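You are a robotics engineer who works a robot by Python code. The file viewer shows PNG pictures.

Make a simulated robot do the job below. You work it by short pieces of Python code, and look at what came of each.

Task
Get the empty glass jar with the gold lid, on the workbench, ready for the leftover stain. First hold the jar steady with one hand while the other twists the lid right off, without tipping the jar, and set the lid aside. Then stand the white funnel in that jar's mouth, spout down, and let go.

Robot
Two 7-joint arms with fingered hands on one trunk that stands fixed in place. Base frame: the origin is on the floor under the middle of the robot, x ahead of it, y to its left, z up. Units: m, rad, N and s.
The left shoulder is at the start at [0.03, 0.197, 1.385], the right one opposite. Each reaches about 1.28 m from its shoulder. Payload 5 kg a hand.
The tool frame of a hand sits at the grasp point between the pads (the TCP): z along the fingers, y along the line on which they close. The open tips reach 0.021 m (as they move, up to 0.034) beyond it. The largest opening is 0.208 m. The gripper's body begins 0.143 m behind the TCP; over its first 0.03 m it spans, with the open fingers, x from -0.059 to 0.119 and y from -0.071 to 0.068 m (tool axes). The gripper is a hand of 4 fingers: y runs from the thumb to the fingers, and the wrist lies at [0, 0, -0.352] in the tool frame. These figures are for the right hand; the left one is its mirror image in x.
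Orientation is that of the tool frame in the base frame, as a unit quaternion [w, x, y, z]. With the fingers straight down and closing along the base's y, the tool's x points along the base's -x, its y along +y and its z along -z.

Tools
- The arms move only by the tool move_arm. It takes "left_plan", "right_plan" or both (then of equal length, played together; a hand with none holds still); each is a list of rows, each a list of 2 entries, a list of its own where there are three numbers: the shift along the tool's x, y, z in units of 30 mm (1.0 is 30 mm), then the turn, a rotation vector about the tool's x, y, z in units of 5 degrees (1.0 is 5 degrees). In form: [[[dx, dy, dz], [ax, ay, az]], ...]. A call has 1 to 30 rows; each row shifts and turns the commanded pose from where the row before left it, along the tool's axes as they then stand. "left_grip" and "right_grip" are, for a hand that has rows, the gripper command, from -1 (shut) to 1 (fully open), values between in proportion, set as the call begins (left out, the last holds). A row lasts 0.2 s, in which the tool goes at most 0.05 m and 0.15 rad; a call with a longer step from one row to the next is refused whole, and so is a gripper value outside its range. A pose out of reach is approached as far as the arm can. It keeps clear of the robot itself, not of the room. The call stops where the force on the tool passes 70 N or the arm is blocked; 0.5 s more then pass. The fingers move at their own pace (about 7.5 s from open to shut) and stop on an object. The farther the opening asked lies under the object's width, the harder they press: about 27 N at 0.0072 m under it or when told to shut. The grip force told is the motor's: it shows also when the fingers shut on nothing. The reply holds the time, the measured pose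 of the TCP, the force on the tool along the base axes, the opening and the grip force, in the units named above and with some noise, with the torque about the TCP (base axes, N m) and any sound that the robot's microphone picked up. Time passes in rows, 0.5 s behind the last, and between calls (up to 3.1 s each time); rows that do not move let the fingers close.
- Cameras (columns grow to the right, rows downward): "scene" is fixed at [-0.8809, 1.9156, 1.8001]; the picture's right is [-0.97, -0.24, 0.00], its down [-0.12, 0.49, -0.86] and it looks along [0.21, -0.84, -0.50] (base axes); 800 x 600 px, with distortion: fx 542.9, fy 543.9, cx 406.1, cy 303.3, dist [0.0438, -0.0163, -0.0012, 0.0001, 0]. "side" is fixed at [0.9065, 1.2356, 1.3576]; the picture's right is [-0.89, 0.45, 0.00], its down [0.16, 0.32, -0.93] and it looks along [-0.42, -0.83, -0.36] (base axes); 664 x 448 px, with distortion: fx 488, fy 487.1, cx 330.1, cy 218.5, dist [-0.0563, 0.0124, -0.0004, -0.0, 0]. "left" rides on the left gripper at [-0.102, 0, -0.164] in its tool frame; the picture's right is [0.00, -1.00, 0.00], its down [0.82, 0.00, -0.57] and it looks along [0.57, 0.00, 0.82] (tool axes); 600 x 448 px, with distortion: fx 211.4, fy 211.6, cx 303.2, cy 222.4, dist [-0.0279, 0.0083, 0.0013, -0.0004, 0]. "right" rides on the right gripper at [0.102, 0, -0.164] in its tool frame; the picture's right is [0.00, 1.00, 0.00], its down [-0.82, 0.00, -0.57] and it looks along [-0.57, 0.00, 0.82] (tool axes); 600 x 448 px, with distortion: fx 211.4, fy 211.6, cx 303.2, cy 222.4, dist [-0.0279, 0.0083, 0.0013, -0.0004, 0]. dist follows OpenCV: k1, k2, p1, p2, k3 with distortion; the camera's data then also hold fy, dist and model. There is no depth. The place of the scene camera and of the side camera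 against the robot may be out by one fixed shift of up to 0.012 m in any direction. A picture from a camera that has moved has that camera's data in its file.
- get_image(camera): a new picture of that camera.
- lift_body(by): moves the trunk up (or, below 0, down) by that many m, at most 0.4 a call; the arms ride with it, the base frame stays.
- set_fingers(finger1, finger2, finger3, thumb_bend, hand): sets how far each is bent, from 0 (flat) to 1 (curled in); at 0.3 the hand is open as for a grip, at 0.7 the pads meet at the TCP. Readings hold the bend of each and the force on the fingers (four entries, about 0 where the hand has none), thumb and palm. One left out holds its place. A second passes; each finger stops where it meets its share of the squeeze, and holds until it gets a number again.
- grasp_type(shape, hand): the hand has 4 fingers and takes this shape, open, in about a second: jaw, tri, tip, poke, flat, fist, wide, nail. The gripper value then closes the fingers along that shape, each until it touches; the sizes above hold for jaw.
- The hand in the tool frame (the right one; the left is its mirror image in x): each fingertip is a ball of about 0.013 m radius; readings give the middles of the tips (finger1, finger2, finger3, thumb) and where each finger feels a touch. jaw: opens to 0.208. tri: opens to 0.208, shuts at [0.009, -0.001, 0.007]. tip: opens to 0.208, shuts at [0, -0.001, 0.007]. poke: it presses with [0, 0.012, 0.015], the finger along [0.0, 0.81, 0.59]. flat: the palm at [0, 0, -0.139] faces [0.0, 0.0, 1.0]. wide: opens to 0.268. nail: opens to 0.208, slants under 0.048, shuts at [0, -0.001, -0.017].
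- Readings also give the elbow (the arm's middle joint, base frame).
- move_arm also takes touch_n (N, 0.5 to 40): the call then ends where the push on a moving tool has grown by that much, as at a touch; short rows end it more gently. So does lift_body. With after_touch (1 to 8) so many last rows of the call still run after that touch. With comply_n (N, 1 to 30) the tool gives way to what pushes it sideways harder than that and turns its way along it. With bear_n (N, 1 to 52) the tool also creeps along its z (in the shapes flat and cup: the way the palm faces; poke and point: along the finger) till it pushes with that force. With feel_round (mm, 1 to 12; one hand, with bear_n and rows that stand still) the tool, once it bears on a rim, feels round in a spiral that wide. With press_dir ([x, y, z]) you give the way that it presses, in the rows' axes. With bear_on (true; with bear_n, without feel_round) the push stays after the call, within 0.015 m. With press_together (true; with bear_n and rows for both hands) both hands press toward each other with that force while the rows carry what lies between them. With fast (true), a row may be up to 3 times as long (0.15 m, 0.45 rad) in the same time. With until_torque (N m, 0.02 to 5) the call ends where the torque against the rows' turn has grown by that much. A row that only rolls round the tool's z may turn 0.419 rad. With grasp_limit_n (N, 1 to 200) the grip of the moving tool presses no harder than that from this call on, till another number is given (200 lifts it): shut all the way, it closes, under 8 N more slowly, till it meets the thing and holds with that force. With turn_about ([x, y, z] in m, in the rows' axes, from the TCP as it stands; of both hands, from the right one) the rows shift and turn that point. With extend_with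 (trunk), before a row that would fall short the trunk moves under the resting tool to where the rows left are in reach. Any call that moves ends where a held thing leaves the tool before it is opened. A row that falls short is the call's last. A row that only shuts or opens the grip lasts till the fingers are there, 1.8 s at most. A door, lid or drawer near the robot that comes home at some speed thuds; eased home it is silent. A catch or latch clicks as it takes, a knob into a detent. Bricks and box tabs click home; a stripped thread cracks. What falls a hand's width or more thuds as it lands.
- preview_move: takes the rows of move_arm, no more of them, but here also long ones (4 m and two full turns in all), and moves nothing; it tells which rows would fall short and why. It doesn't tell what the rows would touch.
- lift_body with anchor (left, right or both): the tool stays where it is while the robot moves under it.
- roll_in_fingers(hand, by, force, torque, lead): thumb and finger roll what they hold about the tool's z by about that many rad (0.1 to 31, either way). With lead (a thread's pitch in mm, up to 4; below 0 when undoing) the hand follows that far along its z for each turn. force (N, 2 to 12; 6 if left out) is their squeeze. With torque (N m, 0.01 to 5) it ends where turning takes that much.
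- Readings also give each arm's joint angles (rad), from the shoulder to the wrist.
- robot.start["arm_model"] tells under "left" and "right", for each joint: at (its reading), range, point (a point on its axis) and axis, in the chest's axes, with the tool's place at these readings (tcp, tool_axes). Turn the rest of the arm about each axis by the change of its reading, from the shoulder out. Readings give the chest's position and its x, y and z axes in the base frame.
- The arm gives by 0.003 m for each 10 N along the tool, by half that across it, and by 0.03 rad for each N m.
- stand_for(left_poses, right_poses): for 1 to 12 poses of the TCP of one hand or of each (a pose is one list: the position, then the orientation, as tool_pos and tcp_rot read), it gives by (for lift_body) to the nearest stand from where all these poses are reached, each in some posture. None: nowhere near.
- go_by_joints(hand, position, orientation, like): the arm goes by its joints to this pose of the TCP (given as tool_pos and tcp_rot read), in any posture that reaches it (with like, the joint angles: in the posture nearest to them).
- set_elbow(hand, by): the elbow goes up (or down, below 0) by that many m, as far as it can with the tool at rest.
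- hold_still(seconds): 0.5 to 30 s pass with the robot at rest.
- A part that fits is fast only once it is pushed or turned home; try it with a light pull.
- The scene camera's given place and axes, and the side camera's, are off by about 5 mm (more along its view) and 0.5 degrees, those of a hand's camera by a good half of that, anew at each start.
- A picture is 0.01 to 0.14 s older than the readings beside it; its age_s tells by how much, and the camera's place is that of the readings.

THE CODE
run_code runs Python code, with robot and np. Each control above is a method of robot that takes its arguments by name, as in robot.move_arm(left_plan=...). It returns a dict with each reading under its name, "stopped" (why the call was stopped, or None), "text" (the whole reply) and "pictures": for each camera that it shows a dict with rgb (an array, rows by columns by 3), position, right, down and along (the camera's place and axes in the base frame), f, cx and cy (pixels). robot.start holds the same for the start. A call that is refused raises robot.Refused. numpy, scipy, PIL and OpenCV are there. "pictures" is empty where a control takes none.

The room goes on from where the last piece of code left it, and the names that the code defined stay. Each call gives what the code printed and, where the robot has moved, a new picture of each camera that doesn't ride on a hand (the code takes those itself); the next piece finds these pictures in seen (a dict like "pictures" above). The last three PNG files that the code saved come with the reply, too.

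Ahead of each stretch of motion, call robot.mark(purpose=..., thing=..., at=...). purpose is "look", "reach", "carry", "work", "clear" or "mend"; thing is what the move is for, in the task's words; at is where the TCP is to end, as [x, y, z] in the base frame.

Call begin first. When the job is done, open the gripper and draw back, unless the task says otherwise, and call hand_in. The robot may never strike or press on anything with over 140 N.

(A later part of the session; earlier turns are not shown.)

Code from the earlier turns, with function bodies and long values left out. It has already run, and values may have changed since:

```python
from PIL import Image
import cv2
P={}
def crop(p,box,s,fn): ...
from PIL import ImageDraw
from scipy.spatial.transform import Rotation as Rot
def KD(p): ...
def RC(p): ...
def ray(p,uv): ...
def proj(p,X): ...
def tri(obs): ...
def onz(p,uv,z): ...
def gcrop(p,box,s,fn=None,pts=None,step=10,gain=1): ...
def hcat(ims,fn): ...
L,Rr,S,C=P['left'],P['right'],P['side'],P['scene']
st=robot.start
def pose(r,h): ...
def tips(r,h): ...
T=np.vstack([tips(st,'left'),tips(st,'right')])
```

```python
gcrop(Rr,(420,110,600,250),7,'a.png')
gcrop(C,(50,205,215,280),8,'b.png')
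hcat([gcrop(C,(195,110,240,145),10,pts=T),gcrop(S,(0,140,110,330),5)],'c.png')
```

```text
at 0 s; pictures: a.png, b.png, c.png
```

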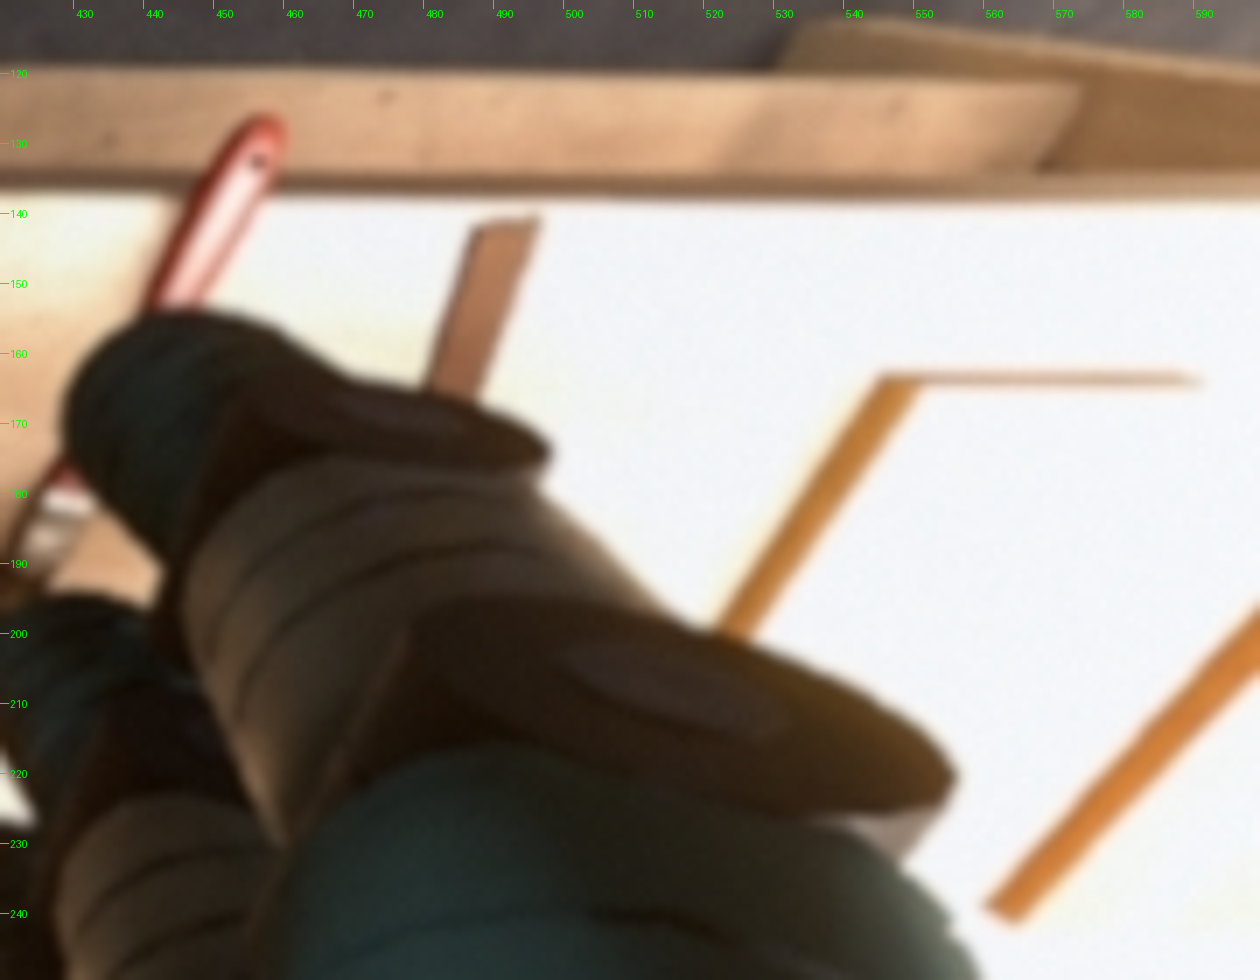

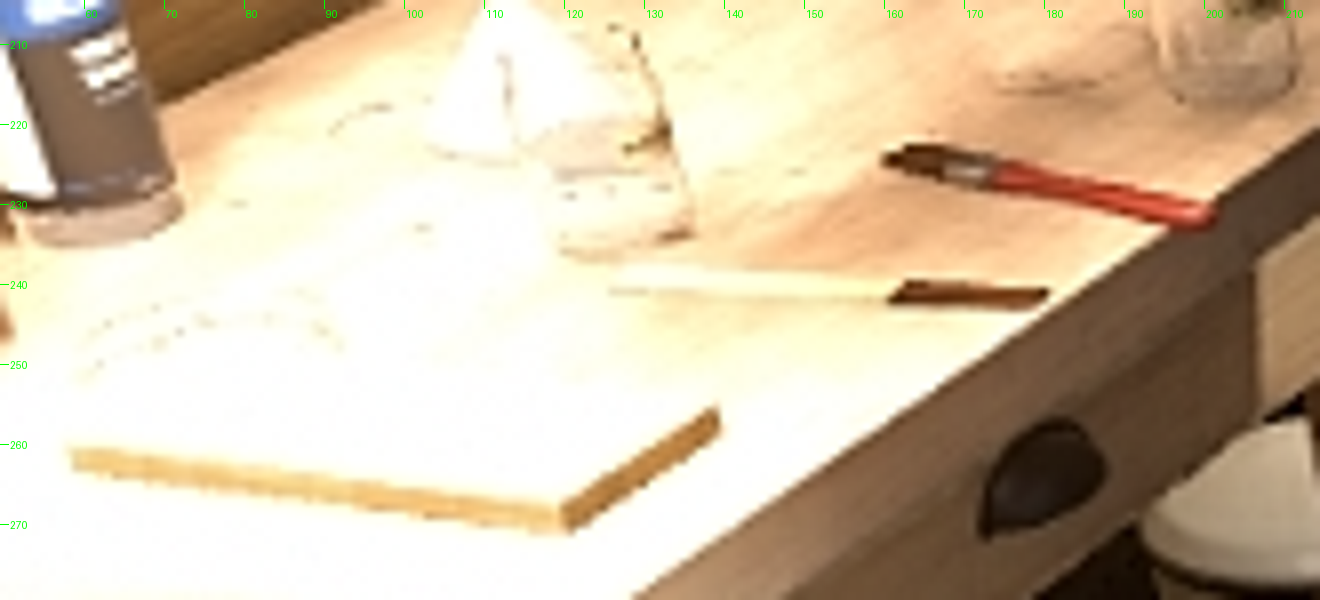

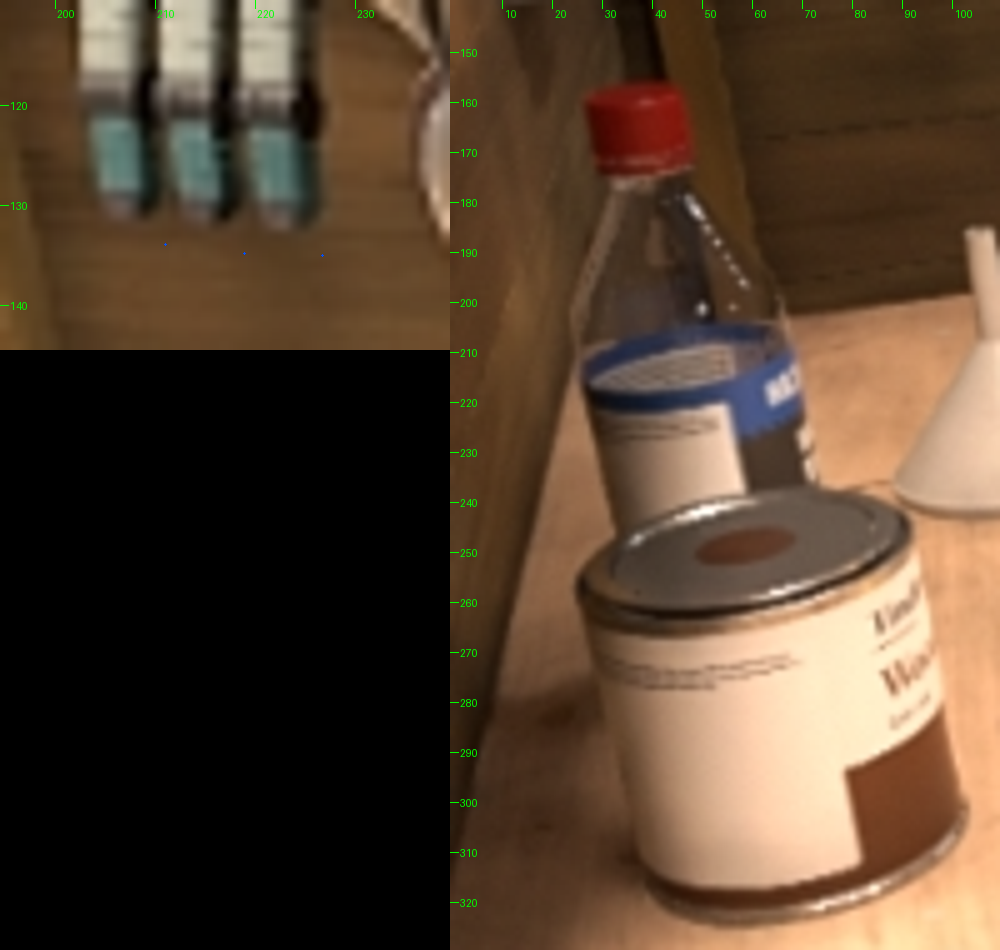

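```python
from scipy.optimize import least_squares
for k in P: P[k]['name']=k
OBS={
'lid':[(L,(455,171.8)),(Rr,(383.8,181.5)),(S,(223.7,164.5)),(C,(199.3,192.8))],
'T_corner':[(L,(479.6,184.3)),(Rr,(308.3,136.3)),(S,(233,181.3)),(C,(236.6,204.7))],
'T_bcorner':[(Rr,(306.3,295.5)),(C,(121.5,193.2))],
'ftip':[(Rr,(409.8,286.4)),(S,(105.5,185.7)),(C,(109,192.5))],
'fneck':[(Rr,(403,273)),(S,(109,206.8)),(C,(112.2,204))],
'ftab':[(L,(401.3,28.7)),(S,(145.3,228.6))],
'b1':[(L,(181.2,29.3)),(S,(180.5,300.2)),(C,(58,260.4))],
'b2':[(L,(238.8,29.5)),(S,(169.3,275.2))],
'b3':[(L,(254.3,162.5)),(S,(290,250.5)),(C,(139,255)),(Rr,(551.7,164.3))],
'b4':[(L,(212,162.7)),(S,(310.3,271.2)),(C,(119.5,267.8)),(Rr,(592,164.5))],
's1':[(L,(311.2,88.2)),(S,(201.3,245.6))],
's2':[(L,(317.4,154.2)),(S,(258.2,232.4)),(C,(161.6,240.7))],
's3':[(L,(319.9,180.8)),(S,(284.3,226.2)),(C,(179.2,241.6)),(Rr,(492.2,141.2))],
'brush':[(L,(356,193.6)),(S,(281.8,209.6)),(C,(201.5,231.3)),(Rr,(458.3,126.3))],
'T_spot':[(L,(381.2,36.3)),(S,(152.8,233.6))],
'cap':[(S,(36.2,158)),(C,(43,174))],
}
KNOWN=[(S,T[0],(225.2,87.7),1),(S,T[1],(244.7,86.8),1),(S,T[2],(263,85.5),1),(S,T[3],(212,77),1),
(C,T[0],(83.4,157),1),(C,T[1],(92.7,158),1),(C,T[2],(101.8,158.8),1),(C,T[3],(137.6,141),1),(C,T[4],(223,129),1),(C,T[5],(215,128.4),1),(C,T[6],(207,127.8),1)]
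CN=['scene','side','left','right']
def adj(p,c):
    q=dict(p);R0=RC(p);R=Rot.from_rotvec(c[3:]).as_matrix()@R0
    q['position']=np.array(p['position'])+R0.T@c[:3];q['right'],q['down'],q['along']=R;return q
def BA(extra=None):
    names=list(OBS);X0=np.array([tri(OBS[n])[0] for n in names])
    def res(x):
        c=dict(zip(CN,x[:24].reshape(4,6)));X=x[25:].reshape(-1,3);r=[]
        for n in CN:
            s=(0.009,0.007) if n in('scene','side') else (0.0025,0.005)
            r+=list(c[n][:3]/s[0])+list(c[n][3:]/s[1])
        for n,Xi in zip(names,X):
            for p,uv in OBS[n]: r+=list((proj(adj(p,c[p['name']]),Xi)[0]-uv)/0.4)
            if n.startswith('T_'): r.append((Xi[2]-x[24])/0.0005)
        for p,Xk,uv,s in KNOWN: r+=list((proj(adj(p,c[p['name']]),Xk)[0]-uv)/s)
        D=dict(zip(names,X))
        r+=[(D['b1'][2]-D[k][2])/.0005 for k in('b2','b3','b4')]
        if extra: r+=extra(D,x[24])
        return np.array(r)
    o=least_squares(res,np.r_[np.zeros(24),.88,X0.ravel()],loss='soft_l1',x_scale=.01)
    return dict(zip(CN,o.x[:24].reshape(4,6))),o.x[24],dict(zip(names,o.x[25:].reshape(-1,3))),o
CAL,ZT,PT,o=BA()
print(CAL,ZT,o.cost,len(o.fun),np.abs(o.fun).max())
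for n in PT:print(n,PT[n])
def A(p): return adj(p,CAL[p['name']])
```

```text
{'scene': array([-0.0037,  0.008 ,  0.0004,  0.0074, -0.0054, -0.0043]), 'side': array([-0.0035,  0.006 , -0.0018,  0.001 , -0.0101,  0.0015]), 'left': array([-0.0004,  0.0011, -0.002 , -0.0039, -0.001 , -0.0006]), 'right': array([-0.0009,  0.0016,  0.0045,  0.0002,  0.    ,  0.0019])} 0.8787353215448506 22.474888944185366 148 3.029285572322351
lid [ 0.5531 -0.1339  0.9841]
T_corner [ 0.4791 -0.3004  0.8786]
T_bcorner [ 1.1018 -0.3021  0.8787]
ftip [0.8831 0.0112 1.0065]
fneck [0.8834 0.0113 0.9533]
ftab [0.8056 0.0122 0.8816]
b1 [0.8004 0.4346 0.8959]
b2 [0.8003 0.3254 0.8958]
b3 [0.5404 0.328  0.8963]
b4 [0.5414 0.4356 0.8958]
s1 [0.7043 0.1854 0.8843]
s2 [0.559  0.1662 0.8832]
s3 [0.4862 0.1563 0.8831]
brush [0.4506 0.0524 0.8888]
T_spot [0.7938 0.0482 0.8788]
cap [1.0013 0.1842 1.1271]
at 0 s; pictures: none, as the robot has not moved
```

```python
def circ(c,r,z,n=48):
    a=np.linspace(0,2*np.pi,n,endpoint=False);return np.c_[c[0]+r*np.cos(a),c[1]+r*np.sin(a),np.full(n,z)]
J=PT['lid'][:2].copy();F=PT['ftip'][:2].copy()
jm=np.vstack([circ(J,.0355,.984),circ(J,.0355,.971),circ(J,.0375,.885),circ(J,.0375,.955)])
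fm=np.vstack([circ(F,.0625,.882),circ(F,.0095,.9533,12),circ(F,.0075,1.0065,12)])
hcat([gcrop(A(L),(405,130,495,200),8,pts=jm),gcrop(A(Rr),(340,135,420,205),8,pts=jm)],'a.png')
hcat([gcrop(A(S),(200,150,250,215),14,pts=jm,gain=1.6),gcrop(A(C),(180,180,225,230),14,pts=jm)],'b.png')
hcat([gcrop(A(S),(80,175,155,255),8,pts=fm),gcrop(A(L),(375,0,445,40),6,pts=fm),gcrop(A(Rr),(370,230,420,300),8,pts=fm)],'c.png')
print('open jar',tri([(A(L),(346,61.5)),(A(S),(174.5,202.5))]))
print('can',tri([(A(C),(24.5,220)),(A(S),(58.5,248.7))]))
```

```text
open jar (array([0.746 , 0.1305, 0.9798]), [array([-0.2,  0.7]), array([-0.5,  0. ])])
can (array([0.9829, 0.3475, 1.0004]), [array([0. , 0.2]), array([-0.1, -0.3])])
at 0 s; pictures: a.png, b.png, c.png
```

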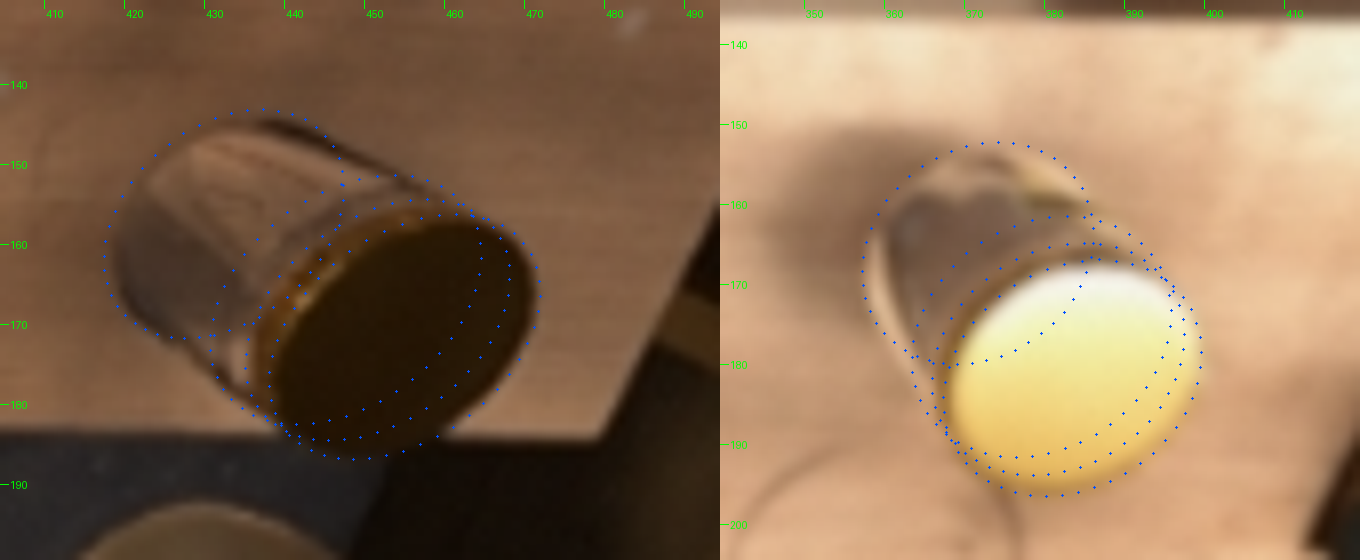

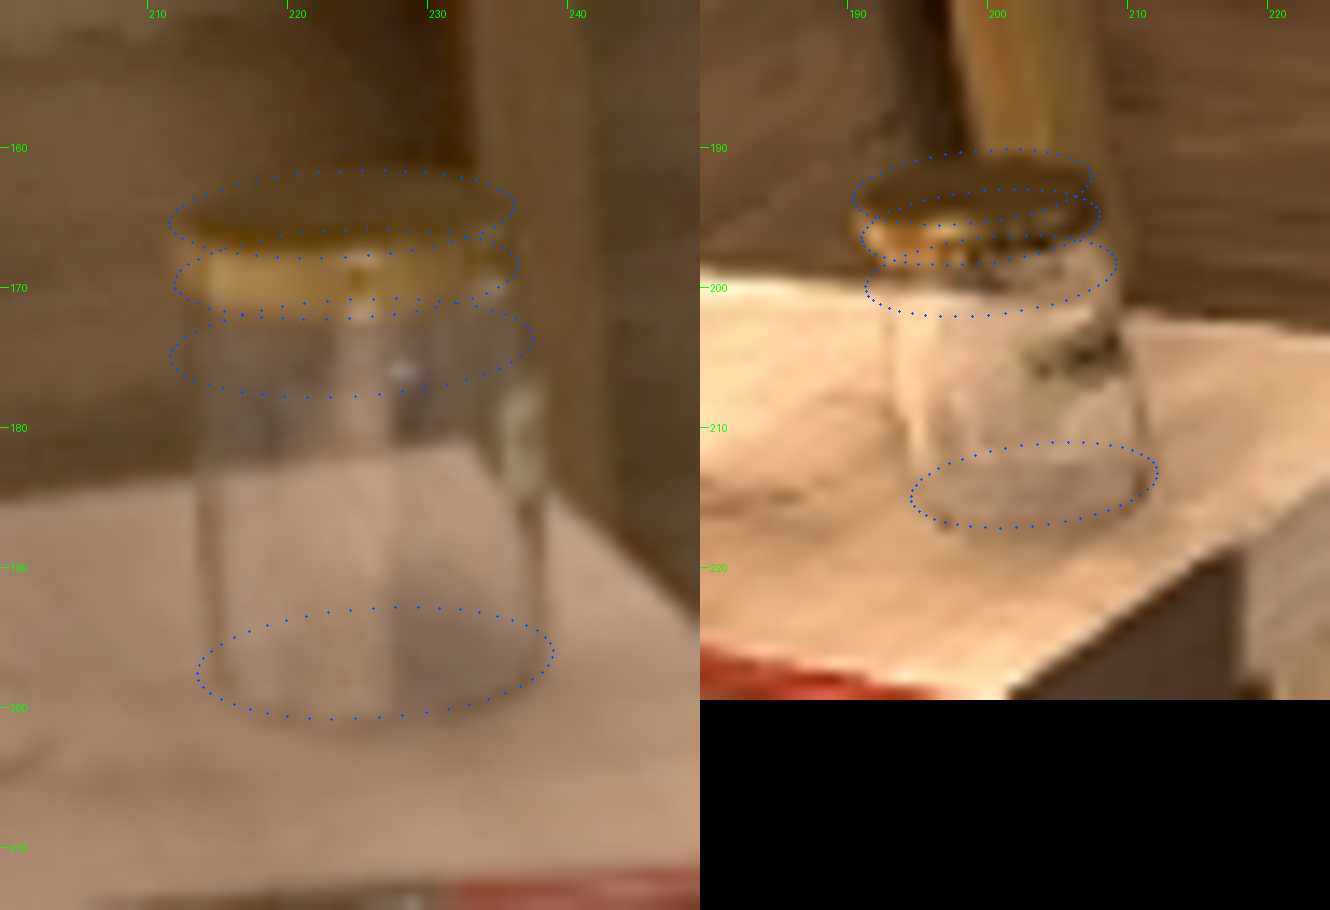

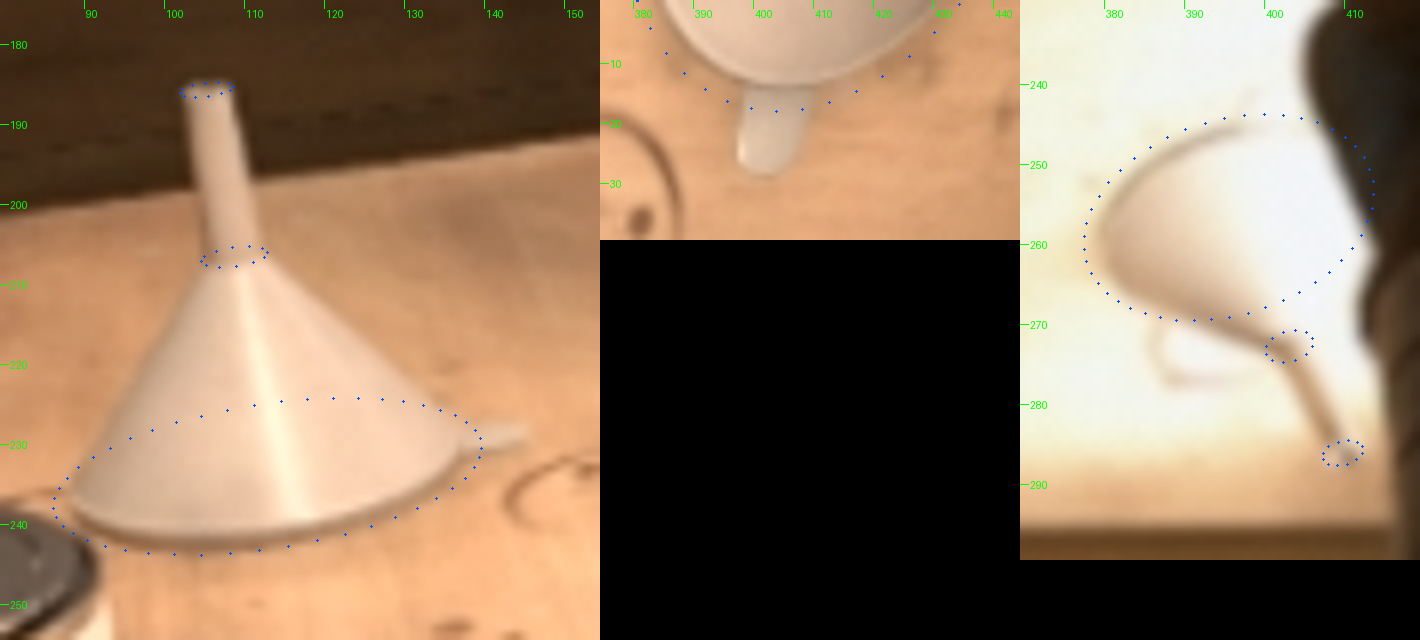

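```python
print('right wall',onz(A(Rr),(213,180),0),onz(A(Rr),(183,25),0),'back wall',onz(A(Rr),(290,197),0))
AM=st['arm_model']
def chest(r): return np.array(r['chest position']),np.array(r['chest axes']).T
CH=chest(st)
def fk(h,q,ch=None):
    ch=ch or CH;m=AM[h];R=np.eye(3);t=np.zeros(3);pts=[];ax=[]
    for i in range(7):
        p=np.array(m['point'][i]);a=np.array(m['axis'][i]);a=a/np.linalg.norm(a)
        pts.append(R@p+t);ax.append(R@a)
        Ri=Rot.from_rotvec(a*(q[i]-m['at'][i])).as_matrix();t=t+R@(p-Ri@p);R=R@Ri
    cp,cR=ch
    return cp+cR@(R@np.array(m['tcp'])+t),cR@R@np.array(m['tool_axes']).T,cp+np.array(pts)@cR.T,np.array(ax)@cR.T
def ik(h,q,p,R,ch=None,n=60):
    q=np.array(q,float);rg=np.array(AM[h]['range'])
    for _ in range(n):
        pp,RR,pts,ax=fk(h,q,ch)
        e=np.r_[p-pp,0.3*Rot.from_matrix(R@RR.T).as_rotvec()]
        if np.linalg.norm(e)<1e-5:break
        Jm=np.vstack([np.cross(ax,pp-pts).T,0.3*ax.T])
        dq=Jm.T@np.linalg.solve(Jm@Jm.T+1e-4*np.eye(6),e)
        q=np.clip(q+dq*min(1,.2/np.abs(dq).max()),rg[:,0],rg[:,1])
    return q,np.linalg.norm(e)
for h in('left','right'):
    o=fk(h,st[h+'_joint angles']);print(o[0],pose(st,h)[0]);print(o[2])
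def Rside(az,tilt,roll=0):
    a,t=np.radians([az,tilt]);z=np.array([np.cos(a)*np.cos(t),np.sin(a)*np.cos(t),-np.sin(t)]);y=np.array([np.sin(a),-np.cos(a),0])
    return np.c_[np.cross(y,z),y,z]@Rot.from_euler('z',roll,degrees=True).as_matrix()
def Rdown(yaw): return Rot.from_euler('z',yaw,degrees=True).as_matrix()@np.diag([-1.,1,-1])
def interp(p0,R0,p1,R1,n):
    rv=Rot.from_matrix(R0.T@R1).as_rotvec()
    return [(p0+(p1-p0)*s,R0@Rot.from_rotvec(rv*s).as_matrix()) for s in np.arange(1,n+1)/n]
def follow(h,q,path,ch=None,show=0):
    for i,(p,R) in enumerate(path):
        q,e=ik(h,q,p,R,ch)
        if show and (i%show==show-1): print('  ',i,np.round(q,2),round(e,4),fk(h,q,ch)[2][3])
    return q,e
p0,R0=pose(st,'right')
for az in(20,35,50,65,80):
    pj=np.r_[J,.934];Rj=Rside(az,8)
    q,e=follow('right',st['right_joint angles'],interp(p0,R0,pj,Rj,30));print(az,np.round(q,2),round(e,4),fk('right',q)[2][[3,5,6]].ravel())
    pf=np.r_[F,.975];Rf=Rside(60,5)
    q,e=follow('right',q,interp(pj,Rj,pf,Rf,30));print('   funnel',np.round(q,2),round(e,4),fk('right',q)[2][[3,5,6]].ravel())
p0,R0=pose(st,'left')
for yaw in(0,-60,-120,60):
    q,e=follow('left',st['left_joint angles'],interp(p0,R0,np.r_[J,.985],Rdown(yaw),30));print(yaw,np.round(q,2),round(e,4),fk('left',q)[2][[3,5,6]].ravel())
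```

```text
right wall [ 0.9716 -0.9667  0.    ] [ 0.1331 -0.9175  0.    ] back wall [ 1.1125 -0.4153  0.    ]
[0.6166 0.2036 1.2636] [0.6226 0.2045 1.2611]
[[0.0304 0.1358 1.2177]
 [0.0304 0.1969 1.3848]
 [0.0792 0.2408 1.5124]
 [0.2331 0.3329 1.7986]
 [0.3722 0.2985 1.7632]
 [0.6162 0.2039 1.6157]
 [0.6162 0.2039 1.5457]]
[ 0.4529 -0.3121  1.2627] [ 0.4564 -0.3128  1.2595]
[[ 0.0304 -0.1358  1.2176]
 [ 0.0304 -0.1968  1.3848]
 [ 0.0292 -0.246   1.5197]
 [ 0.0691 -0.3638  1.8336]
 [ 0.2087 -0.3567  1.7855]
 [ 0.4517 -0.3124  1.6148]
 [ 0.4519 -0.3123  1.5448]]
20 [ 1.06  1.44  0.2   2.31  2.04  1.36 -2.56] 0.0 [ 0.2705 -0.5946  1.2628  0.2255 -0.2531  0.983   0.2906 -0.2295  0.9733]
   funnel [ 0.49  1.39  0.27  1.31  1.38  0.93 -1.24] 0.0 [ 0.4581 -0.4131  1.3521  0.7078 -0.2925  1.0057  0.7426 -0.2321  0.9996]
35 [ 1.03  1.29  0.16  2.22  1.8   1.13 -2.29] 0.0 [ 0.2771 -0.6058  1.3335  0.2675 -0.3339  0.983   0.3243 -0.2941  0.9733]
   funnel [ 0.48  1.39  0.26  1.31  1.39  0.94 -1.24] 0.0 [ 0.4598 -0.4102  1.3543  0.7078 -0.2925  1.0057  0.7426 -0.2321  0.9996]
50 [ 0.96  1.2   0.13  2.08  1.49  1.04 -1.95] 0.0 [ 0.2988 -0.5952  1.3808  0.329  -0.401   0.983   0.3736 -0.3479  0.9733]
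   funnel [ 0.48  1.39  0.26  1.31  1.39  0.94 -1.24] 0.0 [ 0.46   -0.4097  1.3546  0.7078 -0.2925  1.0057  0.7426 -0.2321  0.9996]
65 [ 0.85  1.17  0.07  1.9   1.19  1.08 -1.64] 0.0 [ 0.3352 -0.5676  1.405   0.4058 -0.4499  0.983   0.4351 -0.3871  0.9733]
   funnel [ 0.48  1.39  0.27  1.31  1.38  0.93 -1.24] 0.0 [ 0.4589 -0.4118  1.3531  0.7078 -0.2925  1.0057  0.7426 -0.2321  0.9996]
80 [ 0.73  1.19  0.02  1.7   0.94  1.21 -1.4 ] 0.0 [ 0.3744 -0.5314  1.4073  0.4926 -0.4773  0.983   0.5046 -0.409   0.9733]
   funnel [ 0.5   1.4   0.28  1.31  1.37  0.92 -1.24] 0.0 [ 0.457  -0.415   1.3507  0.7078 -0.2925  1.0057  0.7426 -0.2321  0.9996]
0 [-0.49  0.95  0.03  1.86 -0.6   0.6   2.63] 0.0 [ 0.3945  0.0963  1.6816  0.5531 -0.1339  1.3371  0.5531 -0.1338  1.2671]
-60 [-0.35  0.96  0.21  1.86 -0.82  0.68  1.74] 0.0 [ 0.419   0.138   1.661   0.5531 -0.1339  1.3371  0.5531 -0.1338  1.2671]
-120 [-0.21  1.    0.38  1.86 -0.99  0.78  0.81] 0.0 [ 0.4407  0.1761  1.6339  0.5532 -0.1339  1.3371  0.5532 -0.1339  1.2671]
60 [-0.88  1.02 -0.47  1.86  0.22  0.53  3.  ] 0.0 [ 0.317  -0.0285  1.6976  0.5531 -0.1339  1.3371  0.553  -0.1339  1.2671]
at 0 s; pictures: none, as the robot has not moved
```

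```python
last=st
def ease(s,a=0.0,b=1.0,k=0.25):
    s=np.clip((s-a)/(b-a),0,1);v=1/(1-k)
    return np.where(s<k,v*s*s/(2*k),np.where(s>1-k,1-v*(1-s)**2/(2*k),v*(s-k/2)))
def bez(pts,s):
    pts=[np.array(p,float) for p in pts]
    while len(pts)>1: pts=[a+(b-a)*s for a,b in zip(pts,pts[1:])]
    return pts[0]
def mk(pts,R0,R1=None,n=10,rv=None,tp=(0,1),tr=(0,1),k=.25):
    if rv is None: rv=np.zeros(3) if R1 is None else Rot.from_matrix(R0.T@R1).as_rotvec()
    return [(bez(pts,ease(s,*tp,k)),R0@Rot.from_rotvec(np.array(rv)*ease(s,*tr,k)).as_matrix()) for s in np.arange(1,n+1)/n]
def rows(p,R,path):
    out=[]
    for p1,R1 in path:
        out.append([(R.T@(p1-p)/.03).tolist(),(Rot.from_matrix(R.T@R1).as_rotvec()/np.radians(5)).tolist()]);p,R=p1,R1
    return out
def mx(rw): a=np.array(rw);return round(np.linalg.norm(a[:,0],axis=1).max()*.03,4),round(np.linalg.norm(a[:,1],axis=1).max()*np.radians(5),4)
def show(r,hs=('left','right')):
    global last;last=r
    print('t',r.get('clock'),'stopped',r['stopped'])
    for l in r['text'].split('\n'):
        if l.startswith(('left_','right_')):
            if l.split('_')[0] in hs: print(l)
        elif not l.startswith(('clock','chest axes','trunk')): print(l)
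def handpts(h,ymax=.177,ymin=-.135):
    s=1 if h=='right' else -1
    pts=[[x,y,z] for x in(-.055,0,.055) for y in(.05,ymax) for z in(-.07,.03)]+[[x,ymin,z] for x in(-.02,.02) for z in(-.07,.03)]
    pts+=[[x,y,z] for x in(-.063,.063) for y in(-.074,.074) for z in(-.22,-.13)]+[[s*.125,y,z] for y in(-.025,.025) for z in(-.19,-.145)]
    pts+=[[x,y,z] for x in(-.06,.06) for y in(-.06,.06) for z in(-.3,-.4)]
    return np.array(pts)
def clear(h,path,**kw):
    m=9
    for p,R in path:
        W=p+handpts(h,**kw)@R.T;on=(W[:,0]>.465)&(W[:,1]>-.315)
        if on.any(): m=min(m,(W[on,2]-ZT).min())
    return round(m,4)
def gap(pl,pr):
    return min(np.linalg.norm((a+handpts('left',.13)@Ra.T)[:,None]-(b+handpts('right')@Rb.T)[None],axis=2).min() for (a,Ra),(b,Rb) in zip(pl,pr))
pr0,Rr0=pose(last,'right');pl0,Rl0=pose(last,'left')
RJ=Rside(50,8);pre=np.r_[J,.937]-0.105*RJ[:,2]+[0,0,.008]
N=28
pathR=mk([pr0,pre-0.06*RJ[:,2]+[0,0,.06],pre],Rr0,RJ,N,tr=(0,.85))
pathL=mk([pl0,np.r_[J,1.26],np.r_[J,1.13]],Rl0,n=N,rv=[0,0,np.radians(200)],k=.15)
rwR,rwL=rows(pr0,Rr0,pathR),rows(pl0,Rl0,pathL)
print(pre,mx(rwR),mx(rwL),clear('right',pathR),gap(pathL,pathR))
print(robot.preview_move(left_plan=rwL,right_plan=rwR)['text'])
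```

```text
[ 0.4863 -0.2135  0.9596] (np.float64(0.0197), np.float64(0.1395)) (np.float64(0.026), np.float64(0.1467)) 0.0222 0.06973873574361042
every row is in reach
left fingertips at the last pose, as now bent (base frame): [[0.475, -0.232, 1.123], [0.51, -0.245, 1.123], [0.545, -0.257, 1.123], [0.59, -0.022, 1.125]]
right fingertips at the last pose, as now bent (base frame): [[0.583, -0.277, 0.996], [0.579, -0.281, 0.96], [0.576, -0.285, 0.923], [0.397, -0.132, 0.96]]
at 0 s; pictures: scene, side
```

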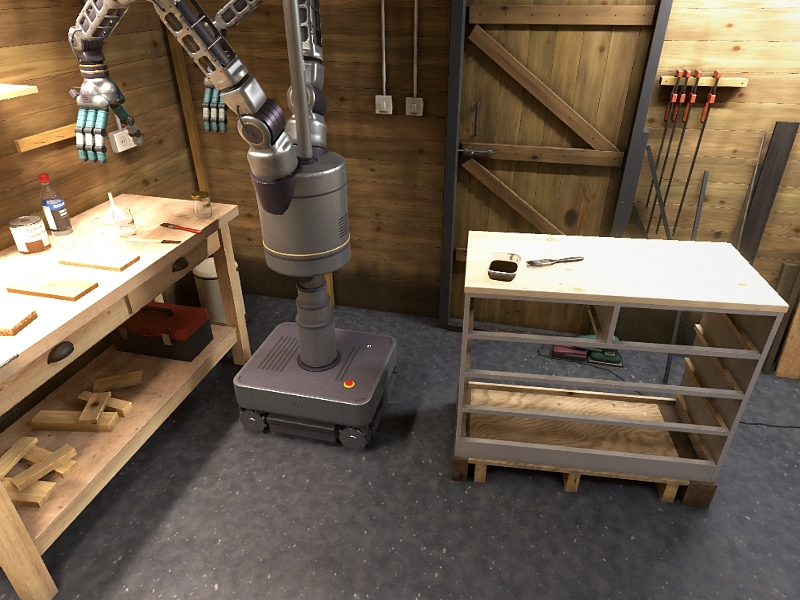

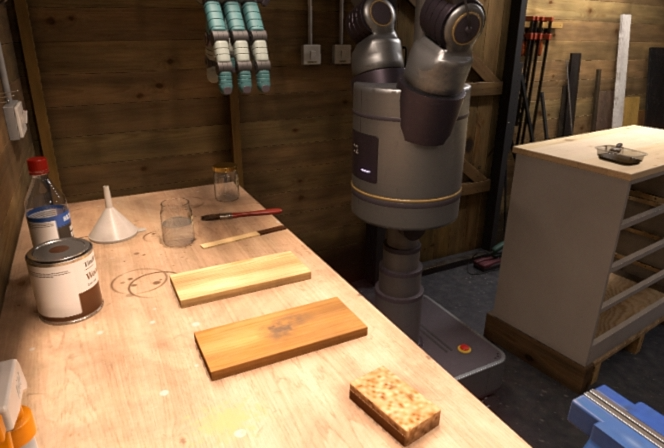

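```python
def g(w): return float(np.clip(2*w/.208-1,-1,1))
def img(c):
    p=robot.get_image(camera=c)['pictures'][c];p['name']=c;return p
pathL=mk([pl0,np.r_[J,1.26],np.r_[J,1.15]],Rl0,n=N,rv=[0,0,np.radians(200)],k=.15)
rwL=rows(pl0,Rl0,pathL)
robot.mark(purpose='reach',thing='the empty glass jar with the gold lid',at=[float(J[0]),float(J[1]),.937])
r=robot.grasp_type(shape='tip',hand='right');print(r['right_fingertips'])
r=robot.move_arm(left_plan=rwL,right_plan=rwR,left_grip=g(.105),right_grip=g(.11));show(r)
L1,R1=img('left'),img('right')
jm=np.vstack([circ(J,.034,.984),circ(J,.034,.971),circ(J,.035,.885)])
gcrop(A(L1),(0,0,600,448),2,'a.png',pts=jm,step=50);gcrop(A(R1),(0,0,600,448),2,'b.png',pts=jm,step=50)
```

```text
[[0.0377, 0.1623, -0.0165], [-0.0001, 0.1158, 0.0101], [-0.0376, 0.1622, -0.0163], [0.0002, -0.1202, 0.0055]]
t 7.8 stopped None
left_tool_pos: [0.5484, -0.1343, 1.1523]
left_tcp_rot: [0.0, 0.985, -0.172, 0.001]
left_ft_force: [-0.4, 0.0, 0.0]
left_ft_torque: [-0.01, 0.02, 0.02]
left_width: 0.1052
left_finger_force: 0.0
left_shape: jaw
left_bend: [0.5, 0.5, 0.5, 0.5]
left_finger forces: [0.0, 0.0, 0.0, 0.0, 0.0, 0.0]
left_fingertips: [[-0.0368, 0.0653, 0.0091], [0.0005, 0.065, 0.0091], [0.0376, 0.0653, 0.0092], [-0.0006, -0.0677, 0.0064]]
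left_joint angles: [-0.042, 0.845, 0.757, 1.855, -0.942, 1.117, -0.597]
left_elbow: [0.4067, 0.2566, 1.6766]
right_tool_pos: [0.4837, -0.2105, 0.9602]
right_tcp_rot: [-0.276, 0.683, 0.319, 0.597]
right_ft_force: [-0.2, 0.1, 0.2]
right_ft_torque: [-0.03, 0.04, -0.05]
right_width: 0.1109
right_finger_force: 0.1
right_shape: tip
right_bend: [0.0, 0.49, 0.0, 0.49]
right_finger forces: [0.0, 0.0, 0.0, 0.0, 0.0, 0.1]
right_fingertips: [[0.0371, 0.1642, -0.0198], [0.0002, 0.0682, 0.0078], [-0.0363, 0.1636, -0.0188], [0.0006, -0.0714, 0.0064]]
right_joint angles: [1.005, 1.077, -0.042, 2.138, 1.342, 1.189, -1.906]
right_elbow: [0.2622, -0.6137, 1.4377]
left joints allow a turn about the tool's z of: [2.618, -5.236]
right joints allow a turn about the tool's z of: [4.887, -3.142]
chest position: [0.0047, -0.0024, 1.3834]
at 8 s; pictures: scene, side, a.png, b.png
```

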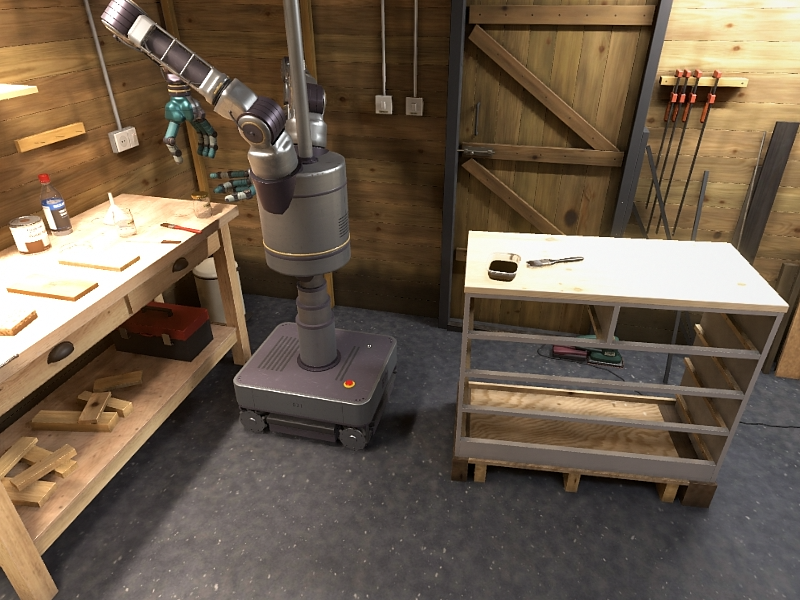

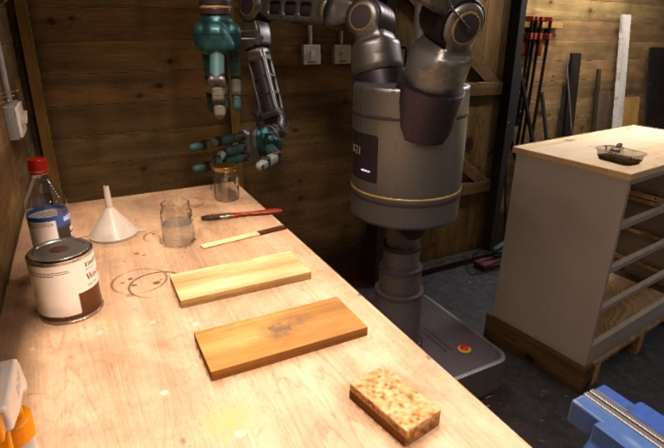

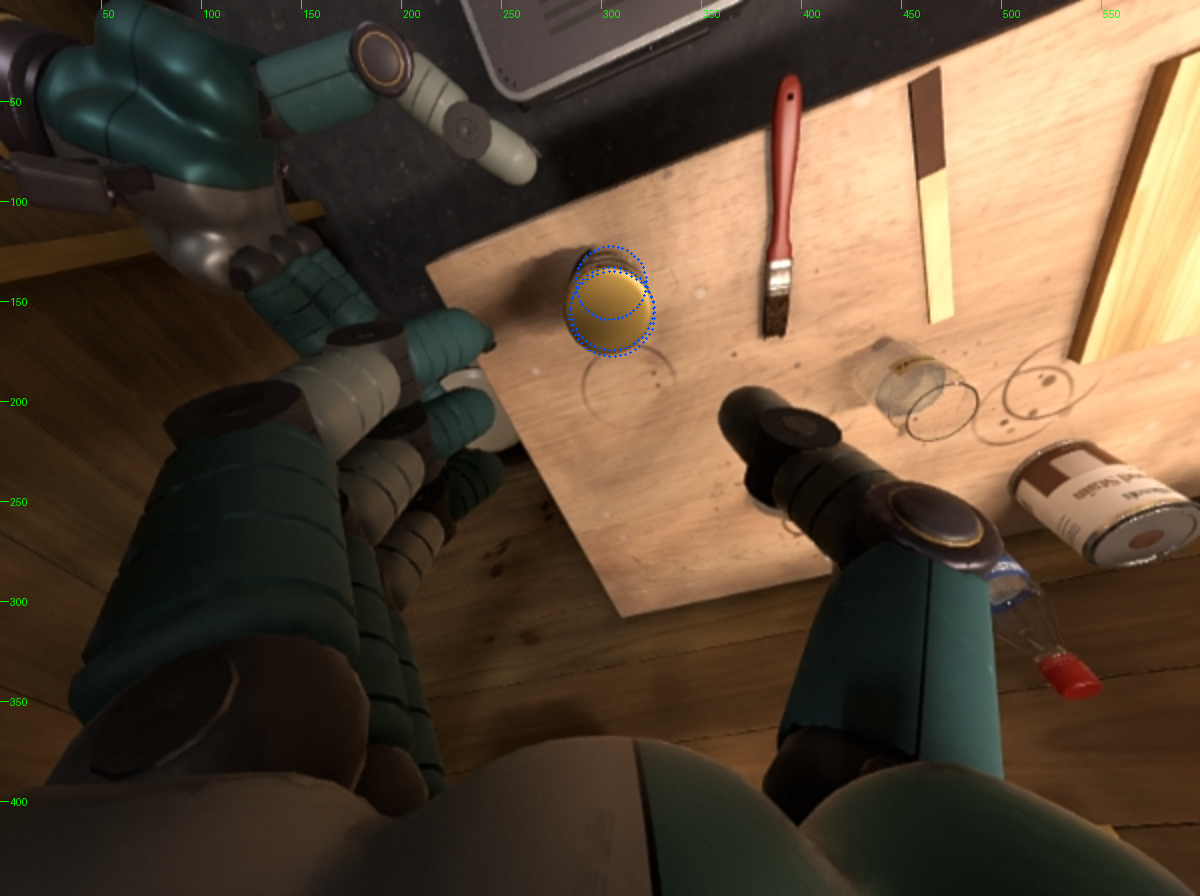

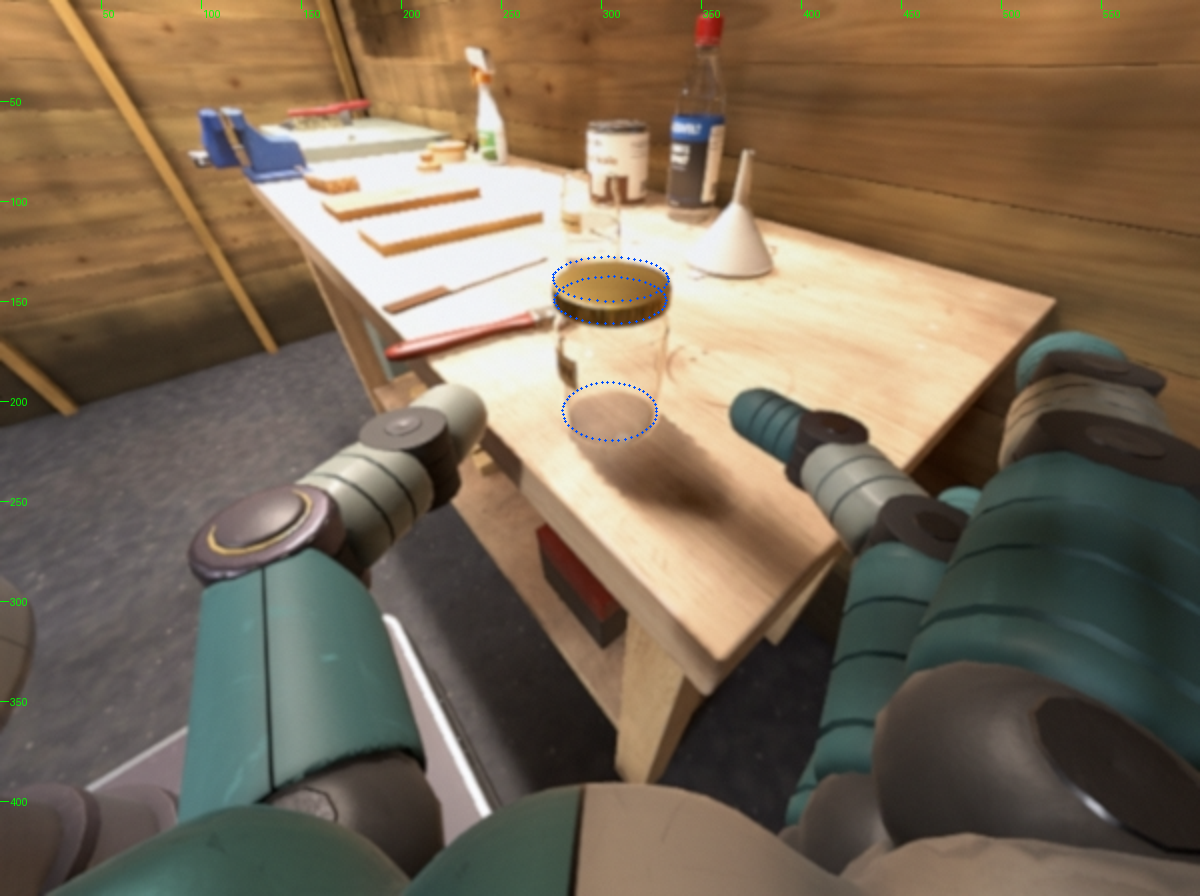

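```python
print(L1['position'],pose(last,'left')[0]+pose(last,'left')[1]@[-.102,0,-.164])
hcat([gcrop(A(L1),(270,110,340,190),9,pts=jm,gain=1.3),gcrop(A(R1),(265,115,345,230),9,pts=jm)],'a.png')
allp=np.array(list(PT.values()))
gcrop(A(R1),(165,60,400,190),6,'b.png',pts=allp)
gcrop(A(L1),(370,15,600,200),6,'c.png',pts=allp)
```

```text
[ 0.4516 -0.1022  1.3167] [ 0.4521 -0.0997  1.3161]
at 8 s; pictures: a.png, b.png, c.png
```

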